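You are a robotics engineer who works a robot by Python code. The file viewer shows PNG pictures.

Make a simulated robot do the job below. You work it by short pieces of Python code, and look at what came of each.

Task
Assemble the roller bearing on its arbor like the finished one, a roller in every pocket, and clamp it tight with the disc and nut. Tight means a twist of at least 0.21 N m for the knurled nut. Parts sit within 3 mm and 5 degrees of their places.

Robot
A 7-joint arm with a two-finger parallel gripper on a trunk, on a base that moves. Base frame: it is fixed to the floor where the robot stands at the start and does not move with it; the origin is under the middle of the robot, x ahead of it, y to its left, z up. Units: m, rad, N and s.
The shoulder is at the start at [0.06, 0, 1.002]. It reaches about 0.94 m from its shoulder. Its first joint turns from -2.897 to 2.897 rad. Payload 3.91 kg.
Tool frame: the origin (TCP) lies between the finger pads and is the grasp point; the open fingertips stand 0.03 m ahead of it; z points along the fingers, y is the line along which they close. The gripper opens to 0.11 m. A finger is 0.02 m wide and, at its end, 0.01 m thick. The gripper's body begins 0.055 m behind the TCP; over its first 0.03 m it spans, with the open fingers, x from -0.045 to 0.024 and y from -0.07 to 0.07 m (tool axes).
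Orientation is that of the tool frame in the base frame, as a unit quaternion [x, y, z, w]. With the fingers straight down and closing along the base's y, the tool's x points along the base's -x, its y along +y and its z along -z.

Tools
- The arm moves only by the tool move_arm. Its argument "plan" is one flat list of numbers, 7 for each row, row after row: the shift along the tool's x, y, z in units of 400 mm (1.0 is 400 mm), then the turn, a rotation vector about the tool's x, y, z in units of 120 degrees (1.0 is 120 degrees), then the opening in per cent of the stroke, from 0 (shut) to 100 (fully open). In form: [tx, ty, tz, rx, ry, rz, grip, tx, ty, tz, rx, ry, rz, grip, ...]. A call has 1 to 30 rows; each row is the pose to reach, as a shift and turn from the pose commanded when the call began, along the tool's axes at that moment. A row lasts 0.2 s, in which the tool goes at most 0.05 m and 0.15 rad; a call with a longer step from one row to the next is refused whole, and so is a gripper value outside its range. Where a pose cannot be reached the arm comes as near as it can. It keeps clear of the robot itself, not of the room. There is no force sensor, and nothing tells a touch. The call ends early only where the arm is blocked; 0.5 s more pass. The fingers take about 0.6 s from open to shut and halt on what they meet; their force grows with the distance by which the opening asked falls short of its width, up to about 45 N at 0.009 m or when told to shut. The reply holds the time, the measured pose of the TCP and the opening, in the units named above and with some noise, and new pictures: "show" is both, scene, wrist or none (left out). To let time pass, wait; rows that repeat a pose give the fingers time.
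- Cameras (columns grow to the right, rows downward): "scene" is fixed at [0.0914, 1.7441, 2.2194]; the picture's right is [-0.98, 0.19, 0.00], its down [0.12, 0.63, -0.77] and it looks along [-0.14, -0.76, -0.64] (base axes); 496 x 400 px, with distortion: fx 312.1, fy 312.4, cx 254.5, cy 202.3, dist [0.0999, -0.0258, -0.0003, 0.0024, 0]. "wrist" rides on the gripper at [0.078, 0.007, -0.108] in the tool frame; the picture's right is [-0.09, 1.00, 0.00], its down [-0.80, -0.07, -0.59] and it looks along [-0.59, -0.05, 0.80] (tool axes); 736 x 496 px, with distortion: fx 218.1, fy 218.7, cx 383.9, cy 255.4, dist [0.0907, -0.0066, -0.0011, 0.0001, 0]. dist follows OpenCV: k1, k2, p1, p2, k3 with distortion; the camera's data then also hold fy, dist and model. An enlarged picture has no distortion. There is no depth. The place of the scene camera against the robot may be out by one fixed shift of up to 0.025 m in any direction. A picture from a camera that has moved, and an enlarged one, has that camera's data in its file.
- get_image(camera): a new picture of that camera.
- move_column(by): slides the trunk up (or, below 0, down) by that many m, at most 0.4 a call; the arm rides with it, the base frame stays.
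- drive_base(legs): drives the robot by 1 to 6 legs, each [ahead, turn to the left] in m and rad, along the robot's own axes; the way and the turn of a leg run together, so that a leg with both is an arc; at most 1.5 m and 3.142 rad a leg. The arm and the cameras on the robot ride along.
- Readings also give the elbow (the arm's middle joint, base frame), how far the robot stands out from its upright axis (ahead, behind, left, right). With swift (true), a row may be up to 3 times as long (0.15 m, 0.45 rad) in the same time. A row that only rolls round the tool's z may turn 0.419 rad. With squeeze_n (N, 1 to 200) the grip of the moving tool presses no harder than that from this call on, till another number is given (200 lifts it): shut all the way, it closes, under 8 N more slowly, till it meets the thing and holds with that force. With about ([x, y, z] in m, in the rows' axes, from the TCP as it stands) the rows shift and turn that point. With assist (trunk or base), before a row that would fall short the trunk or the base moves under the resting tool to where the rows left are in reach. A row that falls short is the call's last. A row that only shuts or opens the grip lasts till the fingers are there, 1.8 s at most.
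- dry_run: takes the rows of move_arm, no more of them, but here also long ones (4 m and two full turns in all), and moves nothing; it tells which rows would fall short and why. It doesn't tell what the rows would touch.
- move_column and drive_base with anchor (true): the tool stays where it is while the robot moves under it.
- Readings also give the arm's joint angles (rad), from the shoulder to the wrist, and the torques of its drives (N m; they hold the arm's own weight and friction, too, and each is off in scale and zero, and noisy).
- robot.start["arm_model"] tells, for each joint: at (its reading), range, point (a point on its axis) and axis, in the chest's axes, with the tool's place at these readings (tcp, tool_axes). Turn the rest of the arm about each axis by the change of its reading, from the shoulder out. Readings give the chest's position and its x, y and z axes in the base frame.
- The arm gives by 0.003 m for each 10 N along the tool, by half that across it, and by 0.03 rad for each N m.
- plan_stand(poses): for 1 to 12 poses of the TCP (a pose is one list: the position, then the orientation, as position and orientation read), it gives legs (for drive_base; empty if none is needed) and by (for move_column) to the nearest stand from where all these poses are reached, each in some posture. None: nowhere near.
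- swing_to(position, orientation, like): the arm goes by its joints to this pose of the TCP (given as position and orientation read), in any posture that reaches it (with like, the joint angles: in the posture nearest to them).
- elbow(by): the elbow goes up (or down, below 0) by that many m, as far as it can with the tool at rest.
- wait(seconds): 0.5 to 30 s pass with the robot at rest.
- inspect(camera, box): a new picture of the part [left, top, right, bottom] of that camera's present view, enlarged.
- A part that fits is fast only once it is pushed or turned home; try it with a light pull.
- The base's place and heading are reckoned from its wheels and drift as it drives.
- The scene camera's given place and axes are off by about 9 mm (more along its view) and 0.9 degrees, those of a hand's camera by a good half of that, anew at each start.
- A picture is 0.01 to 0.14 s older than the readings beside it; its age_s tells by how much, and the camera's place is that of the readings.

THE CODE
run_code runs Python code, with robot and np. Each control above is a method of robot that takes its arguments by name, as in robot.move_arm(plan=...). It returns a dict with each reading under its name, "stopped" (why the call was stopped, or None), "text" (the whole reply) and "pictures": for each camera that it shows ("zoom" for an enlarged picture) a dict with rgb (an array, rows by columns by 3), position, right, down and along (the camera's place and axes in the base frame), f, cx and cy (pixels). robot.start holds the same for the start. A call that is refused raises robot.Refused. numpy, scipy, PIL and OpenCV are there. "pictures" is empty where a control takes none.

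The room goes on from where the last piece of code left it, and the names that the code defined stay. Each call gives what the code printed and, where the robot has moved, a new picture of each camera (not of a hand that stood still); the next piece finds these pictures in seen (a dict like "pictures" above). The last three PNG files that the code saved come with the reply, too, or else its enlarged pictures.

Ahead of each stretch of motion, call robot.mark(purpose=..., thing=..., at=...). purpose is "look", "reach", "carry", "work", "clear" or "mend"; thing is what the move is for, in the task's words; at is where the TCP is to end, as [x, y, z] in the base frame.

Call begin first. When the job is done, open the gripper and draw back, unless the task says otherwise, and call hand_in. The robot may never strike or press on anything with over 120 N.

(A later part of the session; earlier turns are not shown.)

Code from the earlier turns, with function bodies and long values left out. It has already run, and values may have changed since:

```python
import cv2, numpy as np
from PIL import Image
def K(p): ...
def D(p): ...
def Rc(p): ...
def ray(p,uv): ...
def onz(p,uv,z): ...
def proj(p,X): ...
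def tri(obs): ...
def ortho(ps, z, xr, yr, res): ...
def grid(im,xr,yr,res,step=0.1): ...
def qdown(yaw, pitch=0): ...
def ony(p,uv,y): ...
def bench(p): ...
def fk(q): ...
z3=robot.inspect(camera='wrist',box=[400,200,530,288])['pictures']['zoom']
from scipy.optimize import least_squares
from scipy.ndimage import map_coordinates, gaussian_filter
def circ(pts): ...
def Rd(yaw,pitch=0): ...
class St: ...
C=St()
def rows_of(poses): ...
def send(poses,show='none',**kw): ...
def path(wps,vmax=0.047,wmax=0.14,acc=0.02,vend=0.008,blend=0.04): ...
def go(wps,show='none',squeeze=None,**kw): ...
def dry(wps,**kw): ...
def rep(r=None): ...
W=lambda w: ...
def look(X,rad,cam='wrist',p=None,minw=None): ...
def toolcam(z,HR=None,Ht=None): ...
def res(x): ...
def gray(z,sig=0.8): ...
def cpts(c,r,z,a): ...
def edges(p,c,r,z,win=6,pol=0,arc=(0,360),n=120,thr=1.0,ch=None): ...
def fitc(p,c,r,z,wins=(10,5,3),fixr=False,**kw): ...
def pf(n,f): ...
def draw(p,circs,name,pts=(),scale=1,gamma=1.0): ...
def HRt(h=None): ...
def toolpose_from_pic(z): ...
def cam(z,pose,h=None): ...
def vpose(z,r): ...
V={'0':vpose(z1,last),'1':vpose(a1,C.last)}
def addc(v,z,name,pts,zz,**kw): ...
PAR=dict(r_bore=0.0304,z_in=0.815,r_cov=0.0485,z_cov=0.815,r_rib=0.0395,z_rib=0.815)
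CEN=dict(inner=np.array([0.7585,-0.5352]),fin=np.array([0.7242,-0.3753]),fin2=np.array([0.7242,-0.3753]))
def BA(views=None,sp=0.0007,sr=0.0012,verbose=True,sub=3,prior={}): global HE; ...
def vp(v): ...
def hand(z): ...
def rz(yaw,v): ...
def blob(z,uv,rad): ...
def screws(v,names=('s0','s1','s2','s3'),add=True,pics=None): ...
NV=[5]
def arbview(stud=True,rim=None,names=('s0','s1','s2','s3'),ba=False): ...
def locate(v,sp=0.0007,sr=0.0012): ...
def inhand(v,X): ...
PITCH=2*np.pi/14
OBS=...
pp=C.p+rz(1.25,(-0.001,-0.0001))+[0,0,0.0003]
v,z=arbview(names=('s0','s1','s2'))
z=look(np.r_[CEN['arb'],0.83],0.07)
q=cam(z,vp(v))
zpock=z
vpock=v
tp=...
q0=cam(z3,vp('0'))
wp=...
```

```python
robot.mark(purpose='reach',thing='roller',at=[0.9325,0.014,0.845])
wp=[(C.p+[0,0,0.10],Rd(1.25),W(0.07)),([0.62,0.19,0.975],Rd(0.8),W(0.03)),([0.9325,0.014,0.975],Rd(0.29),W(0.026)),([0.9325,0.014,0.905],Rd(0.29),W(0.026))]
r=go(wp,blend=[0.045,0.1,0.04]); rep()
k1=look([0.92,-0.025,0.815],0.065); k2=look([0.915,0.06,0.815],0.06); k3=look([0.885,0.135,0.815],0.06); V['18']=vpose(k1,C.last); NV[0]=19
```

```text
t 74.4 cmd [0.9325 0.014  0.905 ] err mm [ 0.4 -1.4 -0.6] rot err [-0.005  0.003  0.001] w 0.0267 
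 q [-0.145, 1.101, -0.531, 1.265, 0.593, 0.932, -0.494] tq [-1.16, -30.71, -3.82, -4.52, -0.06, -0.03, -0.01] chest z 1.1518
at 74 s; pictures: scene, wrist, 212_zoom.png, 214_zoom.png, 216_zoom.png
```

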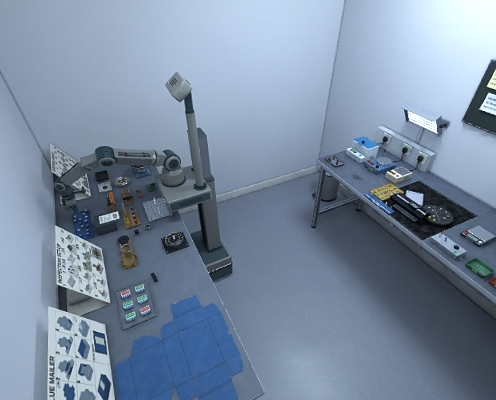

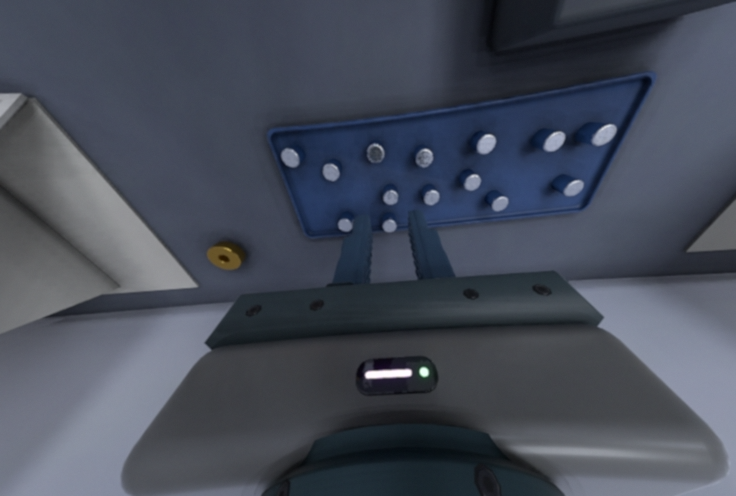

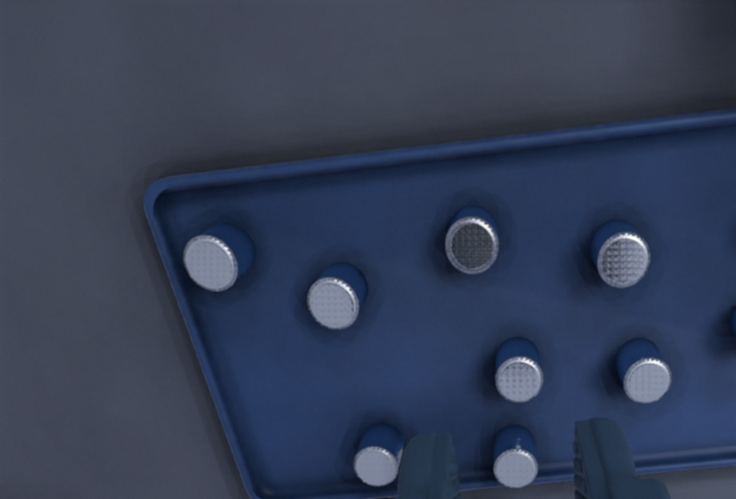

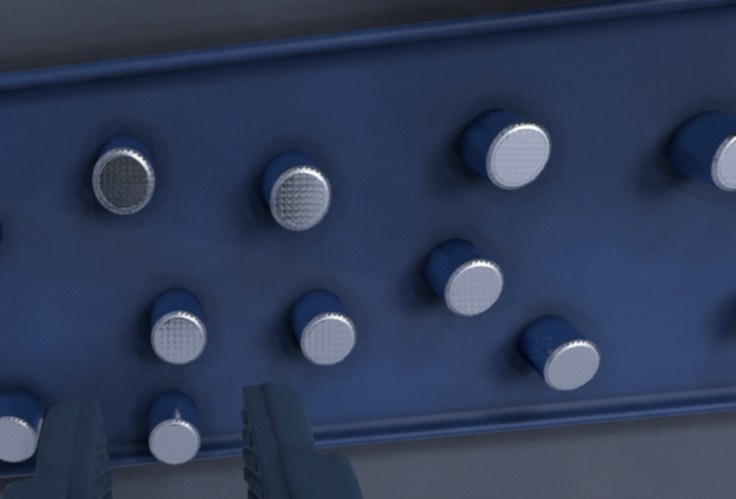

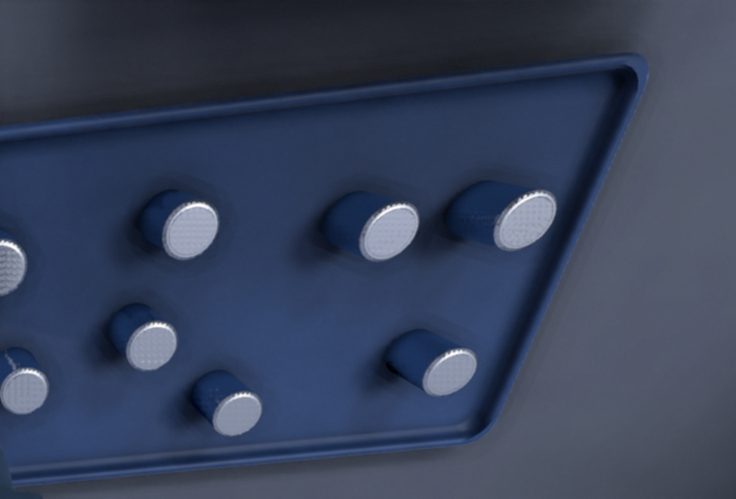

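```python
RP=[(k1,(211,263)),(k1,(334,303)),(k1,(472,245)),(k1,(623,260)),(k1,(519,379)),(k1,(646,381)),(k1,(377,466)),(k1,(516,468)),(k2,(518,156)),(k2,(474,288)),(k2,(572,364)),(k3,(389,232)),(k3,(526,220)),(k3,(449,372))]
ZR=0.821; ROL={}
for i,(z,uv) in enumerate(RP):
    q=cam(z,vp('18')); f=fitc(q,onz(q,uv,ZR)[:2],0.0068,ZR,pol=-1,ch=(1,0,0),wins=(6,3),n=48); pf('R%d'%i,f); ROL[i]=f; f['pic']=z
q=cam(k3,vp('18'))
Image.fromarray(np.clip(255*(k3['rgb'][150:420,300:600]/255.)**0.55,0,255).astype(np.uint8)).resize((1200,1080),Image.BICUBIC).save('d.png')
full=robot.get_image(camera='wrist')['pictures']['wrist']; qf=cam(full,vp('18'))
print('box back bottom corner',onz(qf,(492,54),0.7985),'top corner?',[onz(qf,(552,19),z) for z in (0.87,0.88,0.89)])
```

```text
R0 c [ 0.9183 -0.0728] r 0.00704 z 0.8210 mad 0.053 n 43
R1 c [ 0.9224 -0.0401] r 0.00698 z 0.8210 mad 0.129 n 42
R2 c [ 0.9004 -0.0051] r 0.00703 z 0.8210 mad 0.048 n 41
R3 c [0.8963 0.0352] r 0.00681 z 0.8210 mad 0.071 n 46
R4 c [0.9339 0.0147] r 0.00683 z 0.8210 mad 0.071 n 47
R5 c [0.927  0.0521] r 0.00682 z 0.8210 mad 0.083 n 46
R6 c [ 0.9708 -0.0238] r 0.00704 z 0.8210 mad 0.083 n 43
R7 c [0.9629 0.0201] r 0.00703 z 0.8210 mad 0.072 n 44
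R8 c [0.8782 0.0802] r 0.00680 z 0.8210 mad 0.089 n 41
R9 c [0.9078 0.083 ] r 0.00680 z 0.8210 mad 0.109 n 42
R10 c [0.9217 0.1165] r 0.00684 z 0.8210 mad 0.137 n 46
R11 c [0.8689 0.1304] r 0.00683 z 0.8210 mad 0.169 n 41
R12 c [0.8595 0.1633] r 0.00640 z 0.8210 mad 0.056 n 46
R13 c [0.8984 0.1701] r 0.00693 z 0.8210 mad 0.179 n 42
box back bottom corner [0.8282 0.0664 0.7985] top corner? [array([0.8249, 0.0627, 0.87  ]), array([0.8273, 0.0579, 0.88  ]), array([0.8297, 0.0532, 0.89  ])]
at 74 s; pictures: d.png
```

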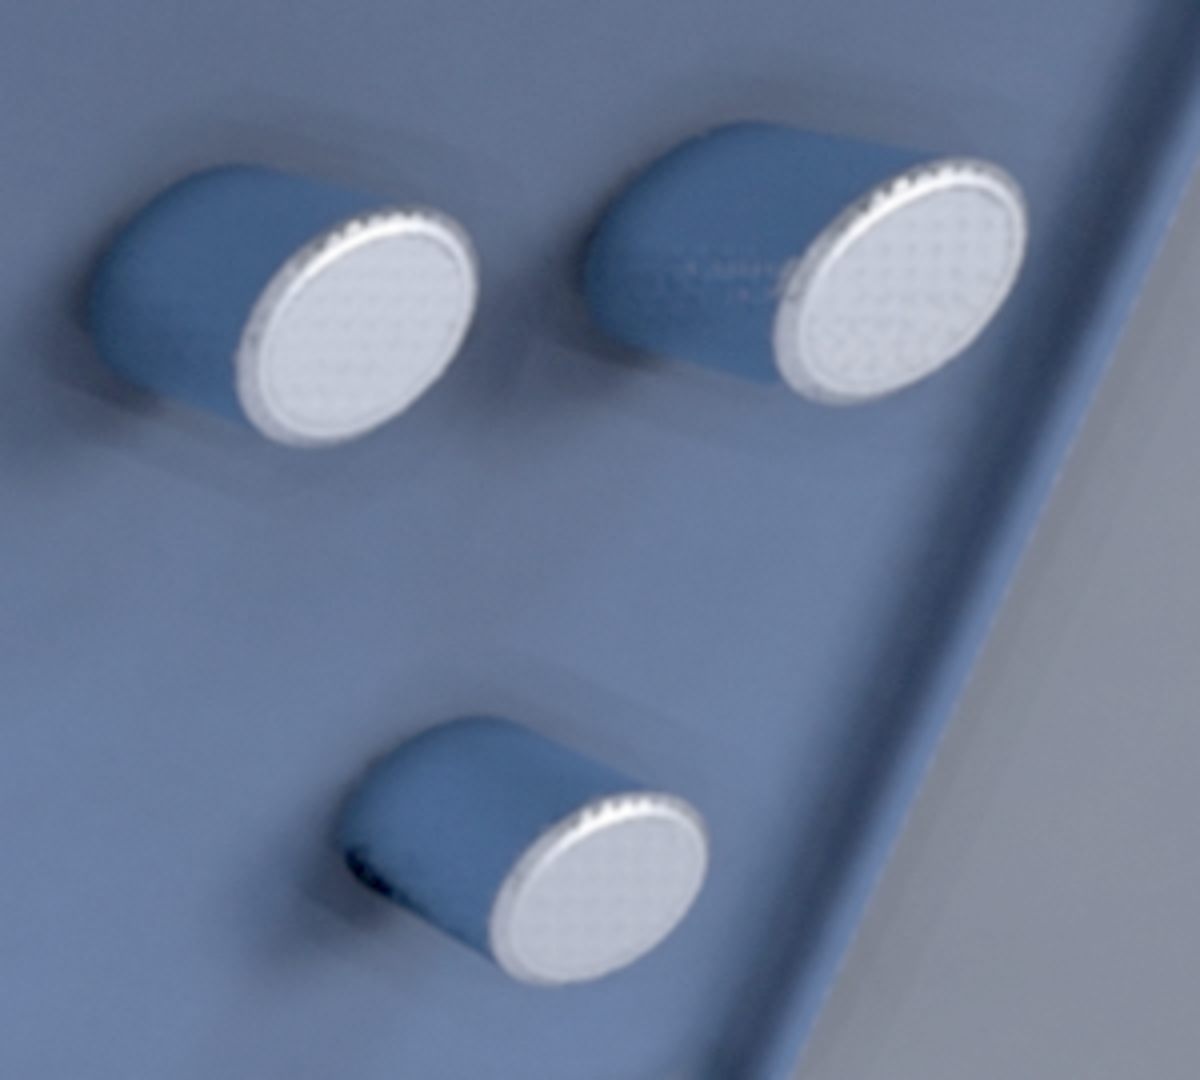

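```python
q=cam(k3,vp('18'))
for i,uv in ((12,(446,219)),(11,(322.5,226))):
    print('bottom z',least_squares(lambda z:np.linalg.norm(onz(q,uv,z[0])[:2]-ROL[i]['c'])-0.007,[0.795]).x)
ZR=0.8195; PAR.update(r_rol=0.0069,z_rol=ZR)
for i,(z,uv) in enumerate(RP):
    q=cam(z,vp('18')); f=fitc(q,onz(q,uv,ZR)[:2],0.0069,ZR,pol=-1,ch=(1,0,0),wins=(6,3),n=48,fixr=True); CEN['R%d'%i]=f['c']; OBS.append(('18',z,('R%d'%i,'r_rol','z_rol'),f['e']))
LEFT=list(range(14))
def clear(i,yaw,left,w=0.024):
    m=1
    for j in left:
        if j==i: continue
        d=rz(-yaw,CEN['R%d'%j]-CEN['R%d'%i]); dx=max(abs(d[0])-0.01,0); dy=max(abs(d[1])-(w/2+0.01),w/2-abs(d[1]),0)
        m=min(m,np.hypot(dx,dy)-0.007)
    return m
for i in LEFT: print(i,[round(clear(i,y,LEFT)*1e3,1) for y in (0,0.29,0.6)])
off=C.p-vp('18')[0]; print(off)
tgt=np.r_[CEN['R4'],ZR-0.0062+0.03]
robot.mark(purpose='reach',thing='roller',at=list(tgt))
r=go([(tgt+off+[0,0,0.015],Rd(0.29),W(0.024)),(tgt+off,Rd(0.29),W(0.024))],blend=0.008); rep()
def handzoom(): return robot.inspect(camera='wrist',box=[330,185,450,266])['pictures']['zoom']
m1=handzoom(); V['19']=vpose(m1,C.last); NV[0]=20
m2=robot.inspect(camera='wrist',box=[240,140,420,260])['pictures']['zoom']
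m3=robot.inspect(camera='wrist',box=[400,120,600,255])['pictures']['zoom']
```

```text
bottom z [0.8017]
bottom z [0.803]
0 [np.float64(3.9), np.float64(2.0), np.float64(5.2)]
1 [np.float64(3.9), np.float64(2.0), np.float64(5.2)]
2 [np.float64(10.9), np.float64(11.1), np.float64(9.9)]
3 [np.float64(11.7), np.float64(11.3), np.float64(9.9)]
4 [np.float64(8.7), np.float64(9.1), np.float64(7.1)]
5 [np.float64(6.1), np.float64(6.4), np.float64(7.1)]
6 [np.float64(15.0), np.float64(15.5), np.float64(13.6)]
7 [np.float64(13.5), np.float64(14.4), np.float64(10.2)]
8 [np.float64(14.8), np.float64(13.4), np.float64(9.2)]
9 [np.float64(5.5), np.float64(6.4), np.float64(7.6)]
10 [np.float64(5.5), np.float64(7.6), np.float64(13.7)]
11 [np.float64(3.8), np.float64(5.0), np.float64(3.2)]
12 [np.float64(3.8), np.float64(5.0), np.float64(3.2)]
13 [np.float64(19.9), np.float64(23.4), np.float64(19.2)]
[-0.0014  0.0014 -0.0005]
t 75.5 cmd [0.9331 0.0163 0.8428] err mm [-0.5  0.6  2.2] rot err [-0.007  0.005  0.001] w 0.0243 
 q [-0.126, 1.204, -0.487, 1.227, 0.611, 0.857, -0.49] tq [-0.61, -30.67, -3.29, -4.14, -0.14, -0.09, 0.04] chest z 1.1518
at 76 s; pictures: scene, wrist, 220_zoom.png, 221_zoom.png, 222_zoom.png
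```

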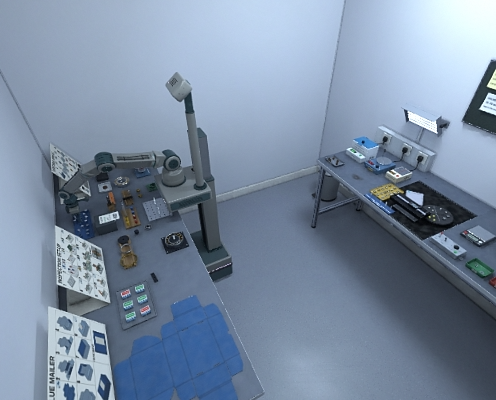

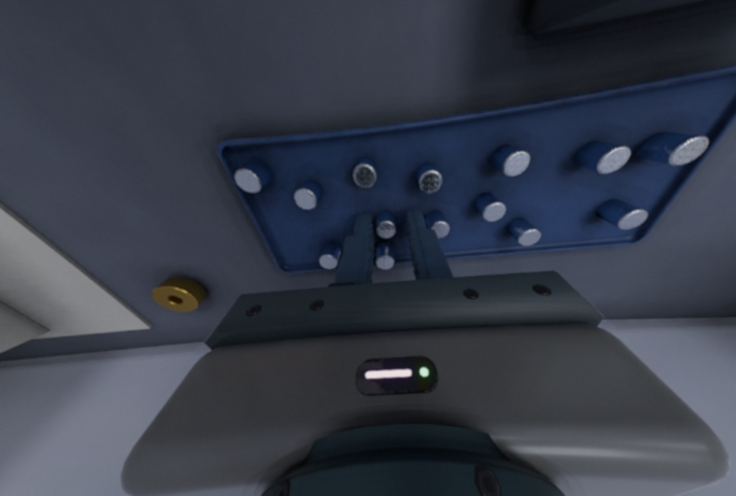

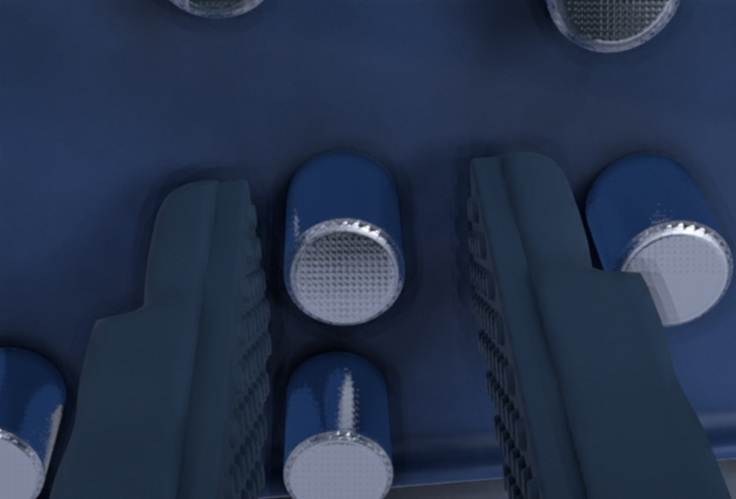

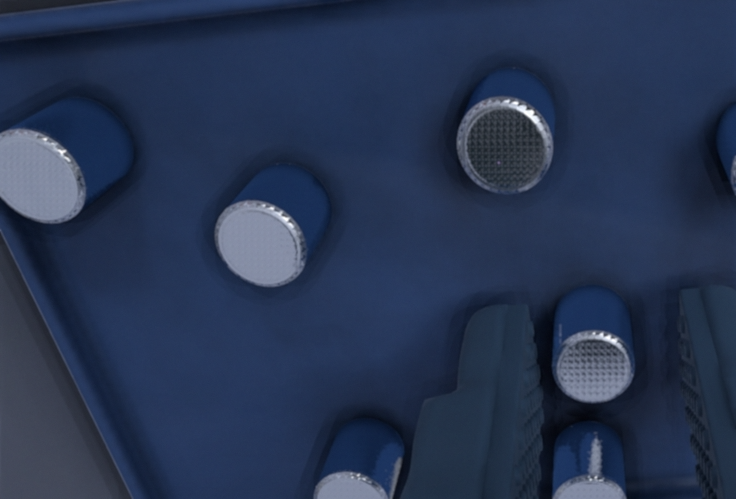

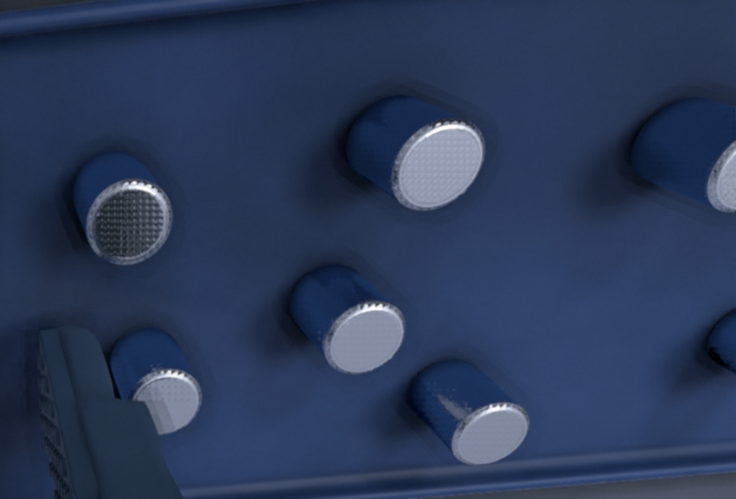

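```python
def rolfit(z,v,i,add=True,c0=None):
    q=cam(z,vp(v)); f=fitc(q,CEN['R%d'%i] if c0 is None else c0,PAR['r_rol'],PAR['z_rol'],pol=-1,ch=(1,0,0),wins=(14,6,3),n=48,fixr=True)
    print('R%d'%i,np.round((f['c']-CEN['R%d'%i])*1e3,2),'mad %.3f n %d'%(f['mad'],f['n']))
    if add and f['n']>30: OBS.append((v,z,('R%d'%i,'r_rol','z_rol'),f['e']))
    return f
for z,i in ((m1,4),(m2,1),(m2,2),(m3,3),(m3,8),(m3,9),(m3,10)): rolfit(z,'19',i)
BA()
print('in hand',inhand('19',np.r_[CEN['R4'],PAR['z_rol']]),vp('19')[0]-C.p)
q=cam(m1,vp('19')); print('bottom z',least_squares(lambda z:np.linalg.norm(onz(q,(340,151),z[0])[:2]-CEN['R4'])-0.007,[0.795]).x)
draw(q,[(CEN['R4'],0.007,PAR['z_rol']),(CEN['R4'],0.007,0.8025)],'d.png',scale=2,gamma=0.6)
```

```text
R4 [1.17 0.18] mad 0.093 n 39
R1 [ 1.02 -0.93] mad 0.130 n 32
R2 [ 0.87 -0.74] mad 0.086 n 39
R3 [ 0.97 -0.32] mad 0.103 n 46
R8 [0.93 0.09] mad 0.121 n 44
R9 [1.13 0.04] mad 0.111 n 40
R10 [1.33 0.4 ] mad 0.175 n 38
cost 167.6 n 1392 HE mrad/mm [-10.5   3.7   8.   -1.2  -5.1  -4.4] +- [1.1 1.7 1.6 0.6 0.3 1. ] fing [0.0096 0.0003] [-0.2  0.1  0.2  0.1  0.1 -0.1 -0.1 -0. ]
{'r_bore': (29.98, 0.1), 'r_boss': (27.97, 0.17), 'r_cov': (47.46, 0.11), 'r_rib': (38.62, 0.09), 'r_rim': (56.13, 0.32), 'r_rol': (6.73, 0.12), 'r_scr': (2.56, 0.02), 'r_stud': (3.99, 0.04), 'z_boss': (836.16, 1.39), 'z_cov': (826.14, 1.28), 'z_in': (821.13, 1.33), 'z_rib': (826.28, 1.28), 'z_rim': (810.79, 1.5), 'z_rol': (824.44, 3.05), 'z_scr': (809.09, 1.45), 'z_stud': (862.94, 1.26)}
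{'R0': [917.5, -71.9], 'R1': [921.5, -39.8], 'R10': [921.0, 114.1], 'R11': [869.1, 127.6], 'R12': [860.3, 159.4], 'R13': [898.2, 166.7], 'R2': [900.0, -5.5], 'R3': [896.0, 34.2], 'R4': [932.8, 14.5], 'R5': [926.1, 50.8], 'R6': [969.3, -23.7], 'R7': [961.5, 19.2], 'R8': [878.3, 78.4], 'R9': [907.3, 81.1], 'arb': [331.1, 331.3], 'fin': [725.1, -383.1], 'fin2': [725.0, -383.0], 'inner': [758.2, -539.0], 's0': [405.5, 290.3], 's1': [256.6, 372.8], 's2': [289.9, 257.0]}
{'0': [-0.2, -0.0, 0.2, 0.0, 0.1, 0.0], '1': [-0.1, 0.3, -0.1, 0.0, -0.3, -0.4], '10': [0.1, 0.1, 0.6, -0.1, 0.3, -0.2], '11': [-0.3, -0.7, 0.4, 0.8, -0.2, 0.0], '12': [-0.0, -0.3, 0.1, 0.7, -0.8, -0.2], '15': [-0.1, -0.0, -0.2, -0.5, -0.1, 0.6], '16': [0.1, 0.0, -0.1, -0.1, 0.3, -0.1], '17': [0.3, 0.7, 0.4, -0.3, 0.1, -0.2], '18': [-0.3, -0.1, -0.1, 0.3, -0.2, -0.2], '19': [0.1, 0.1, 0.1, -0.3, 0.2, 0.2], '2': [-0.0, -0.1, 0.0, -0.1, 0.3, 0.3], '3': [0.6, 0.2, -0.3, -0.4, 0.9, 0.0], '4': [-0.0, 0.1, 0.3, 0.2, -0.0, -0.5], '5': [-0.2, 0.2, -0.8, 0.4, -0.1, 0.3], '6': [-0.3, -0.4, 0.1, -0.4, -0.3, 0.0], '7': [0.3, 0.8, -0.6, -0.5, -0.1, 0.2]}
in hand [-0.0011 -0.0025 -0.0216] [0.0002 0.001  0.0033]
bottom z [0.8068]
at 76 s; pictures: d.png
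```

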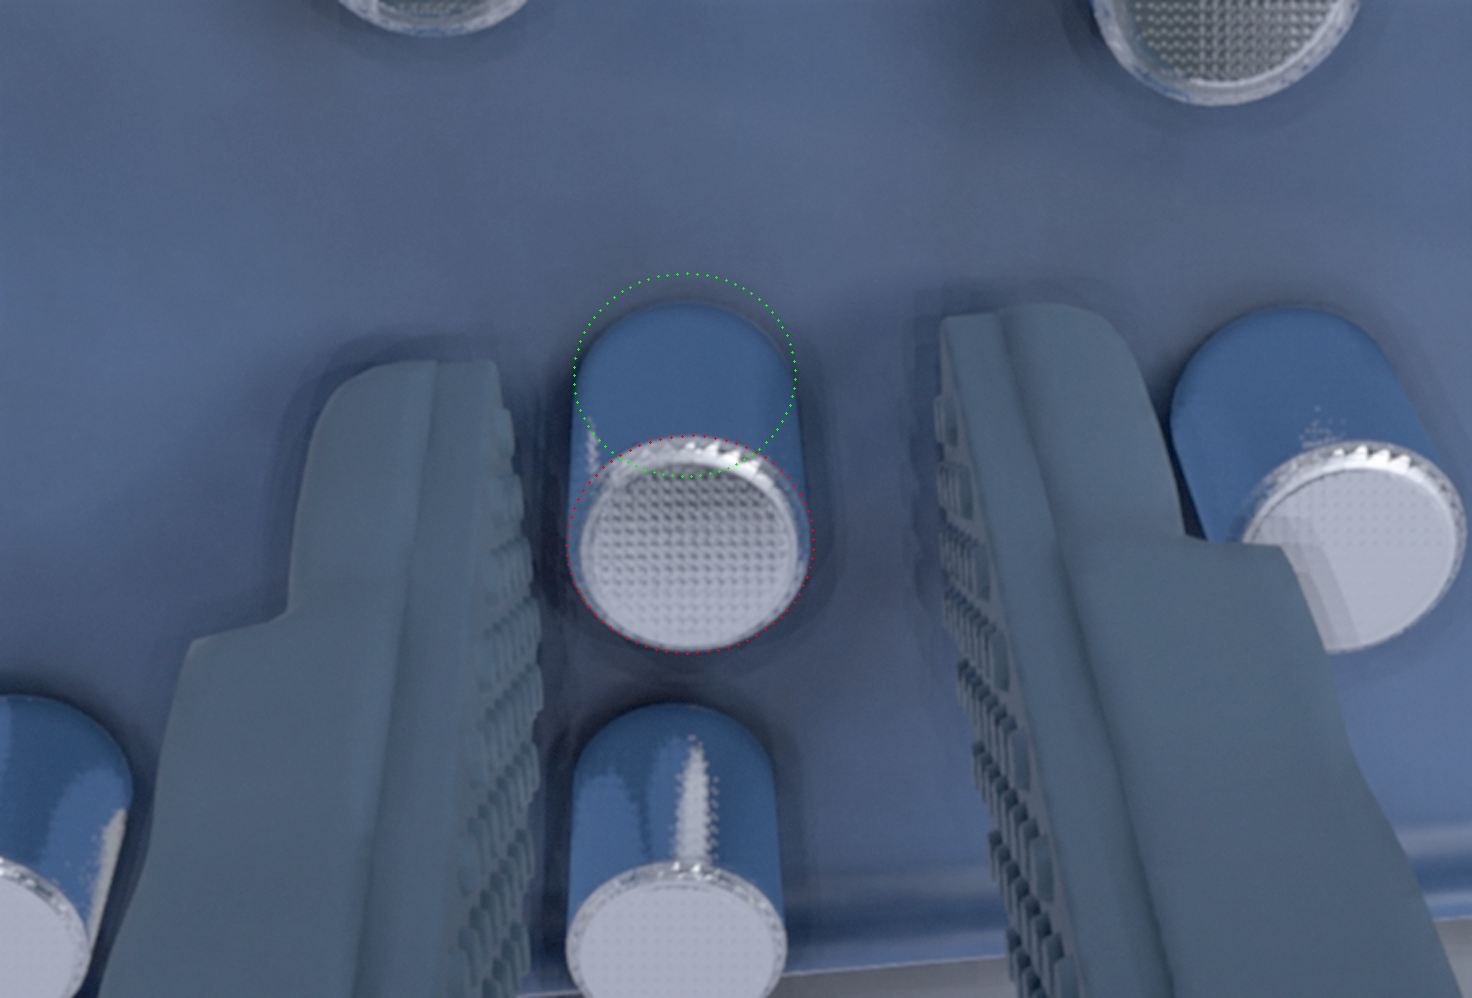

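```python
PAR.update(r_rol=0.0069,z_rol=0.820); q0=cam(z3,vp('0'))
for i,uv in ((0,(86,391)),(1,(138,404)),(2,(211,384)),(3,(282,389)),(8,(369,377)),(11,(462,378)),(4,(225,433)),(9,(352,415))):
    f=fitc(q0,onz(q0,uv,0.82)[:2],0.0069,0.82,pol=-1,ch=(1,0,0),wins=(4,3),n=24); pf(str(i),f); OBS.append(('0',z3,('R%d'%i,'r_rol','z_rol'),f['e']))
BA(prior=dict(r_rol=(0.00692,0.00006)))
print('in hand',inhand('19',np.r_[CEN['R4'],PAR['z_rol']]),vp('19')[0]-C.p)
q=cam(m1,vp('19')); print('bottom z',least_squares(lambda z:np.linalg.norm(onz(q,(340,151),z[0])[:2]-CEN['R4'])-0.007,[0.795]).x)
```

```text
0 c [ 0.919  -0.0726] r 0.00714 z 0.8200 mad 0.030 n 24
1 c [ 0.9233 -0.0398] r 0.00707 z 0.8200 mad 0.061 n 24
2 c [ 0.9012 -0.0048] r 0.00708 z 0.8200 mad 0.135 n 24
3 c [0.897  0.0357] r 0.00706 z 0.8200 mad 0.136 n 22
8 c [0.8791 0.0807] r 0.00705 z 0.8200 mad 0.090 n 24
11 c [0.8697 0.1308] r 0.00702 z 0.8200 mad 0.141 n 24
4 c [0.9346 0.0152] r 0.00702 z 0.8200 mad 0.015 n 23
9 c [0.9086 0.0835] r 0.00710 z 0.8200 mad 0.071 n 24
cost 178.6 n 1457 HE mrad/mm [-10.6   3.3   8.4  -1.1  -5.1  -4.3] +- [1.  1.4 1.2 0.6 0.2 1. ] fing [0.0096 0.0003] [-0.2  0.3  0.2  0.2  0.1 -0.2 -0.1 -0.2]
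{'r_bore': (29.98, 0.1), 'r_boss': (27.98, 0.17), 'r_cov': (47.47, 0.1), 'r_rib': (38.62, 0.09), 'r_rim': (56.13, 0.32), 'r_rol': (6.88, 0.03), 'r_scr': (2.56, 0.02), 'r_stud': (3.99, 0.04), 'z_boss': (836.14, 1.38), 'z_cov': (826.17, 1.28), 'z_in': (821.15, 1.32), 'z_rib': (826.31, 1.27), 'z_rim': (810.79, 1.49), 'z_rol': (821.32, 1.21), 'z_scr': (809.06, 1.44), 'z_stud': (862.9, 1.25)}
{'R0': [918.5, -73.1], 'R1': [922.5, -40.4], 'R10': [922.1, 116.3], 'R11': [869.3, 130.1], 'R12': [860.3, 162.6], 'R13': [898.9, 169.9], 'R2': [900.7, -5.5], 'R3': [896.6, 35.0], 'R4': [934.1, 14.8], 'R5': [927.3, 51.9], 'R6': [971.2, -24.0], 'R7': [963.3, 19.7], 'R8': [878.6, 80.0], 'R9': [908.1, 82.8], 'arb': [331.1, 331.3], 'fin': [725.2, -383.1], 'fin2': [725.2, -383.0], 'inner': [758.2, -539.0], 's0': [405.4, 290.3], 's1': [256.6, 372.9], 's2': [289.9, 257.1]}
{'0': [-0.2, -0.0, 0.1, 0.1, 0.0, 0.1], '1': [-0.1, 0.3, -0.1, 0.1, -0.3, -0.3], '10': [0.1, 0.1, 0.6, -0.1, 0.3, -0.2], '11': [-0.3, -0.7, 0.4, 0.8, -0.2, 0.0], '12': [-0.0, -0.3, 0.1, 0.7, -0.8, -0.2], '15': [-0.1, -0.0, -0.2, -0.5, -0.1, 0.6], '16': [0.1, 0.0, -0.0, -0.1, 0.3, -0.0], '17': [0.3, 0.7, 0.4, -0.3, 0.1, -0.2], '18': [-0.2, -0.2, -0.2, 0.2, -0.2, 0.2], '19': [0.1, 0.1, 0.1, -0.4, 0.3, -0.3], '2': [-0.0, -0.1, 0.0, 0.0, 0.3, 0.4], '3': [0.6, 0.2, -0.3, -0.4, 0.9, 0.0], '4': [-0.0, 0.1, 0.3, 0.2, -0.0, -0.5], '5': [-0.2, 0.2, -0.8, 0.4, -0.1, 0.3], '6': [-0.3, -0.4, 0.1, -0.4, -0.2, 0.0], '7': [0.3, 0.8, -0.6, -0.5, -0.1, 0.2]}
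in hand [ 0.0004 -0.0026 -0.0242] [0.0001 0.001  0.0027]
bottom z [0.8031]
at 76 s; pictures: none, as the robot has not moved
```

```python
pp=C.p+rz(0.29,(0,-0.0018))
r=send([(pp,C.R,W(0.021)),(pp,C.R,0)],squeeze_n=20); rep()
def heldfit(zt,show=None):
    z=handzoom(); q=hand(z)
    f=fitc(q,(0,0),0.00688,zt,pol=-1,ch=(1,0,0),wins=(22,8,3),n=48,fixr=True,thr=0.8); print('held',np.round(f['c']*1e3,2),'mad %.3f n %d'%(f['mad'],f['n']))
    if show: draw(q,[(f['c'],0.007,zt),(f['c'],0.007,zt-0.0182)],show,gamma=0.6)
    return f,z
fh,mz=heldfit(-0.0242,'e.png')
PH=0.1347; RPIT=0.0431
def pocket(k,ph=None):
    a=(PH if ph is None else ph)+PITCH*(k+0.5); return CEN['arb']+RPIT*np.array([np.cos(a),np.sin(a)])
YA=1.25; OFFA=np.array([-0.0003,-0.0005,-0.0015])
def carry(k,hc,zt):
    tgt=np.r_[pocket(k),0.8395-(zt-0.019)]-rz(YA,hc)+OFFA
    robot.mark(purpose='carry',thing='roller',at=[float(tgt[0]),float(tgt[1]),0.868])
    mid=(C.p[:2]*0.5+tgt[:2]*0.5)+np.array([0.02,0.03])
    ymid=(C.R*Rd(0).inv()).as_rotvec()[2]*0.5+YA*0.5
    r=go([(np.r_[C.p[:2],0.975],C.R,0),(np.r_[mid,0.975],Rd(ymid),0),(np.r_[tgt[:2],0.94],Rd(YA),0),(tgt,Rd(YA),0)],blend=[0.04,0.1,0.035],vend=0.006); rep()
if 0.011<r['width']<0.015 and fh['n']>25:
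    carry(0,fh['c'],-0.0242); LEFT.remove(4)
    v,z=arbview()
    z=look(np.r_[CEN['arb'],0.835],0.06); q=cam(z,vp(v))
    draw(q,[(CEN['arb'],0.0511,0.8365),(pocket(0),0.007,0.8335),(CEN['arb'],0.036,0.831)],'d.png',scale=2,gamma=0.7)
    print('pocket in hand',inhand(v,np.r_[pocket(0),0.8335]))
```

```text
t 76.6 cmd [0.9336 0.0146 0.8428] err mm [1.2 0.8 1. ] rot err [-0.005  0.005  0.001] w 0.013 
 q [-0.12, 1.21, -0.485, 1.222, 0.611, 0.859, -0.49] tq [-1.02, -30.3, -3.39, -4.44, -0.17, -0.02, 0.03] chest z 1.1518
held [ 0.64 -0.09] mad 0.081 n 32
t 81.3 cmd [0.3709 0.3454 0.8812] err mm [-0.1  1.4  0.7] rot err [ 0.     0.003 -0.003] w 0.013 
 q [-1.316, 0.752, -0.227, 2.082, 0.468, 0.356, -0.244] tq [-0.41, -21.87, -0.14, -3.06, -0.12, -0.05, -0.04] chest z 1.1513
s0 d mm [ 0.5  -0.06] r 2.68 mad 0.048 n 24
s1 d mm [ 0.6  -0.19] r 2.51 mad 0.037 n 23
s3 d mm [ 2.48 -0.71] r 2.82 mad 0.142 n 8
stud c [0.3316 0.3312] r 0.00398 z 0.8629 mad 0.043 n 37
view 20 adj [ 0.2  0.6 -0.3 -0.5  0.   0.1] tool [0.3711 0.346  0.8826] true-cmd mm [0.3 0.6 1.4] rms 0.112
pocket in hand [ 0.0006 -0.0003 -0.0491]
at 81 s; pictures: scene, wrist, e.png, d.png
```

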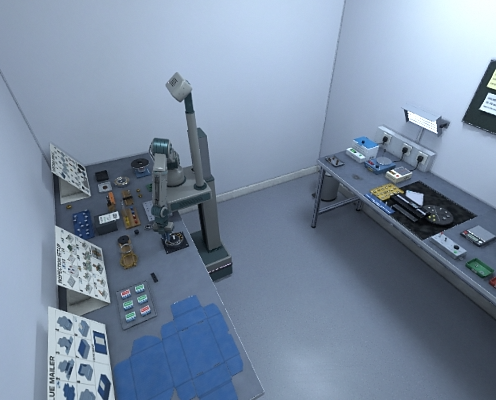

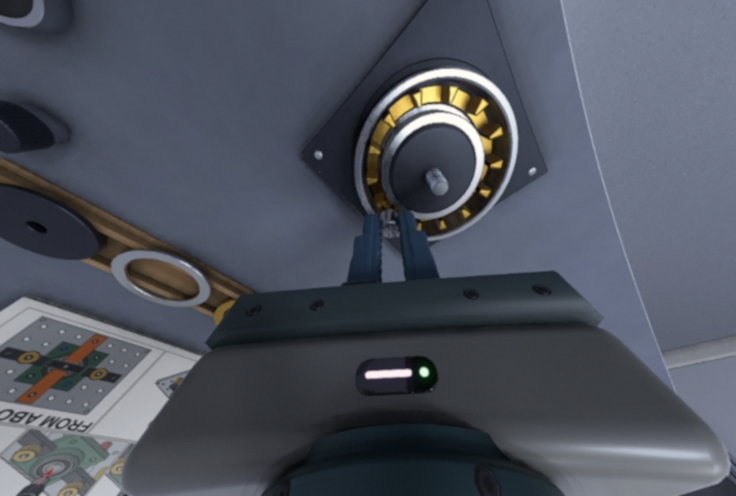

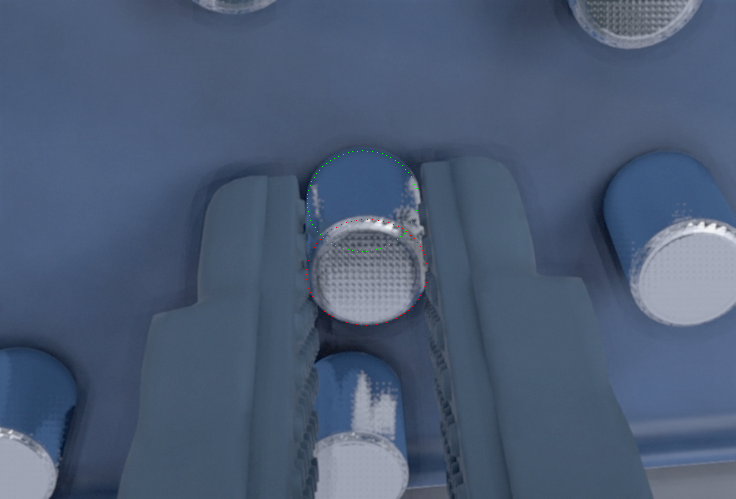

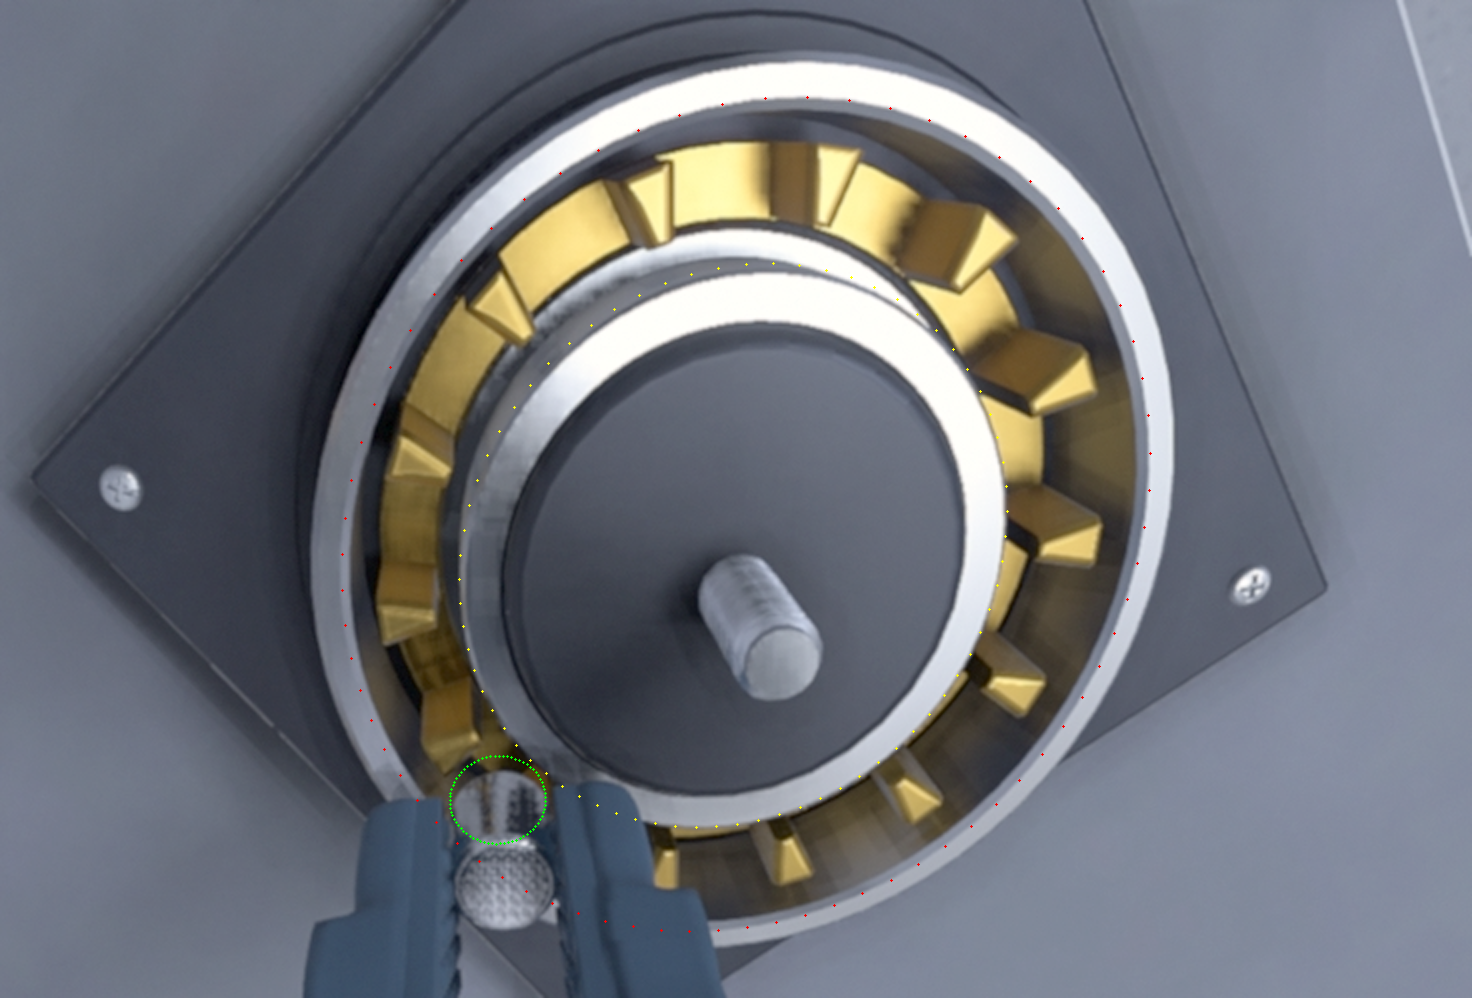

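```python
P=onz(q,(np.array([(1018,240),(979,207),(943,280),(962,291),(1103,525),(1093,566),(1042,559),(1046,543)])+0.5)/2-0.5,0.8335)[:,:2]-CEN['arb']
print(np.hypot(*P.T),np.arctan2(P[:,1],P[:,0]))
def prongpts(ph,dc=(0,0),zt=0.8335):
    out=[];nor=[]
    ro,ri,wo,wi=0.0473,0.0395,0.0028,0.001
    cs=np.array([[ro,-wo],[ro,wo],[ri,wi],[ri,-wi]])
    for e in range(4):
        a,b=cs[e],cs[(e+1)%4]; d=b-a; n=np.array([d[1],-d[0]])/np.linalg.norm(d)
        for t in (np.linspace(0.15,0.85,6) if e%2 else np.linspace(0.2,0.8,4 if e==0 else 2)): out.append(a+d*t);nor.append(n)
    out=np.array(out);nor=np.array(nor);X=[];N=[]
    for k in range(14):
        a=ph+k*PITCH;R=np.array([[np.cos(a),-np.sin(a)],[np.sin(a),np.cos(a)]]);X.append(out@R.T+CEN['arb']+dc);N.append(nor@R.T)
    X=np.concatenate(X);N=np.concatenate(N); return np.c_[X,np.full(len(X),zt)],np.c_[N,np.zeros(len(N))]
from scipy.optimize import minimize
def phase(q,ph0,span=0.1):
    g=gray(q,0.8); g=g[...,0]*0.7+g[...,1]*0.7-g[...,2]*0.9
    def sc(x):
        X,N=prongpts(x[0],x[1:3]); a=proj(q,X-N*0.00035);b=proj(q,X+N*0.00035)
        d=map_coordinates(g,a.T[::-1],order=1,mode='nearest')-map_coordinates(g,b.T[::-1],order=1,mode='nearest')
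        return -np.mean(np.tanh(d/40))
    c=[(sc([p,dx,dy]),p,dx,dy) for p in ph0+np.arange(-span,span+1e-6,0.01) for dx,dy in((0,0),(6e-4,0),(-6e-4,0),(0,6e-4),(0,-6e-4))]
    x0=np.array(min(c)[1:]); s=minimize(sc,x0,method='Nelder-Mead',options=dict(initial_simplex=np.vstack([x0,x0+np.diag([0.008,4e-4,4e-4])]),xatol=2e-5,fatol=1e-4))
    print('phase %.4f'%s.x[0],'cage shift mm',np.round(s.x[1:]*1e3,2),'score %.2f'%-s.fun); return s.x
x=phase(q,PH); phase(cam(zpock,vp(vpock)),PH)
PH=x[0]; DC=x[1:]
fh,mz=heldfit(-0.0242,'e.png')
print('pocket in hand',inhand(v,np.r_[pocket(0),0.8335]))
```

```text
[0.0472 0.047  0.0398 0.0402 0.0473 0.047  0.0401 0.0403] [-2.6141 -2.4856 -2.5143 -2.5809  2.8829  2.7749  2.807   2.8565]
phase 0.1345 cage shift mm [-0.22 -0.62] score 0.63
phase 0.1368 cage shift mm [-0.52 -0.63] score 0.58
held [ 0.45 -0.66] mad 0.091 n 32
pocket in hand [ 0.0006 -0.0004 -0.0491]
at 81 s; pictures: e.png
```

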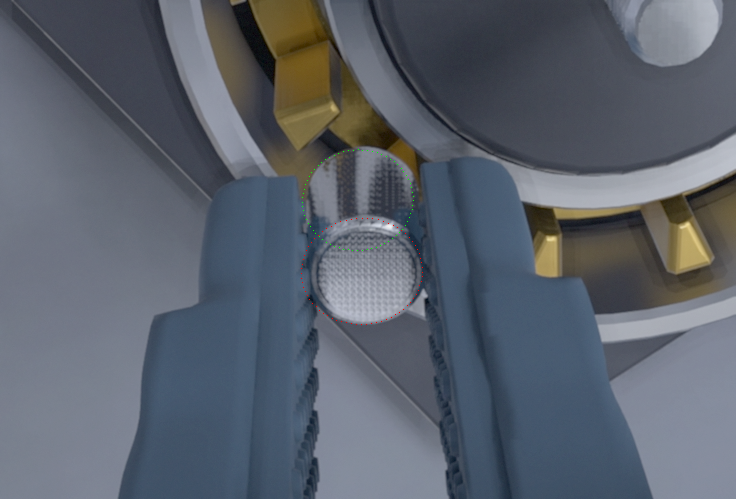

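```python
r=go([(C.p+[0,0,-0.0146],C.R,0)],vend=0.003,acc=0.002,vmax=0.006); rep()
v,z=arbview(names=('s0','s1'))
print('pocket in hand',inhand(v,np.r_[pocket(0),0.8335]))
mz=handzoom(); draw(hand(mz),[((0.00064,-0.0001),0.007,-0.0242),((0.00064,-0.0001),0.007,-0.0424)],'e.png',gamma=0.7)
```

```text
t 82.5 cmd [0.3709 0.3454 0.8666] err mm [0.6 0.4 2.4] rot err [-0.001  0.004 -0.003] w 0.013 
 q [-1.299, 0.784, -0.204, 2.077, 0.476, 0.325, -0.253] tq [-1.22, -21.24, -0.16, -2.63, -0.23, 0.04, 0.06] chest z 1.1513
s0 d mm [0.29 0.15] r 2.70 mad 0.037 n 24
s1 d mm [-0.5   0.43] r 2.53 mad 0.060 n 23
stud c [0.3311 0.3318] r 0.00401 z 0.8629 mad 0.042 n 36
view 21 adj [ 0.  -0.3 -0.5 -0.  -0.  -0.8] tool [0.3715 0.3454 0.8683] true-cmd mm [ 0.6 -0.   1.7] rms 0.119
pocket in hand [ 0.0011  0.0002 -0.0348]
at 83 s; pictures: scene, wrist, e.png
```

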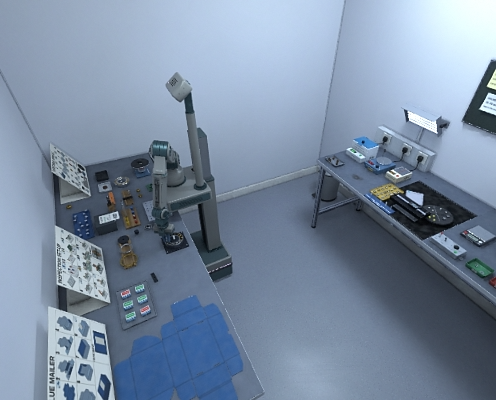

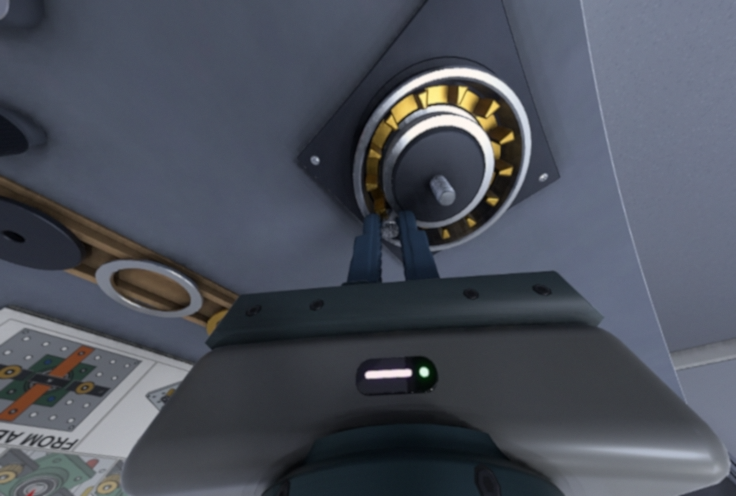

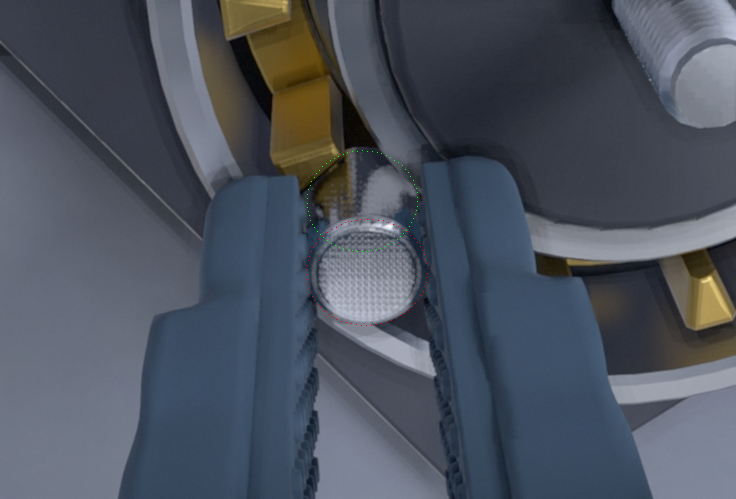

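```python
robot.mark(purpose='clear',thing='roller',at=[0.371,0.345,0.868])
r=send([(C.p,C.R,W(0.024))]); rep()
mz=handzoom(); q=cam(mz,vp(v))
draw(q,[(pocket(0),0.006,0.8315)],'e.png',gamma=0.7,scale=2)
```

```text
t 83.1 cmd [0.3709 0.3454 0.8666] err mm [0.4 0.5 2.3] rot err [-0.001  0.002 -0.003] w 0.0239 
 q [-1.302, 0.785, -0.208, 2.075, 0.476, 0.328, -0.25] tq [-0.81, -23.0, -0.34, -2.74, -0.14, -0.06, 0.0] chest z 1.1513
at 83 s; pictures: scene, wrist, e.png
```

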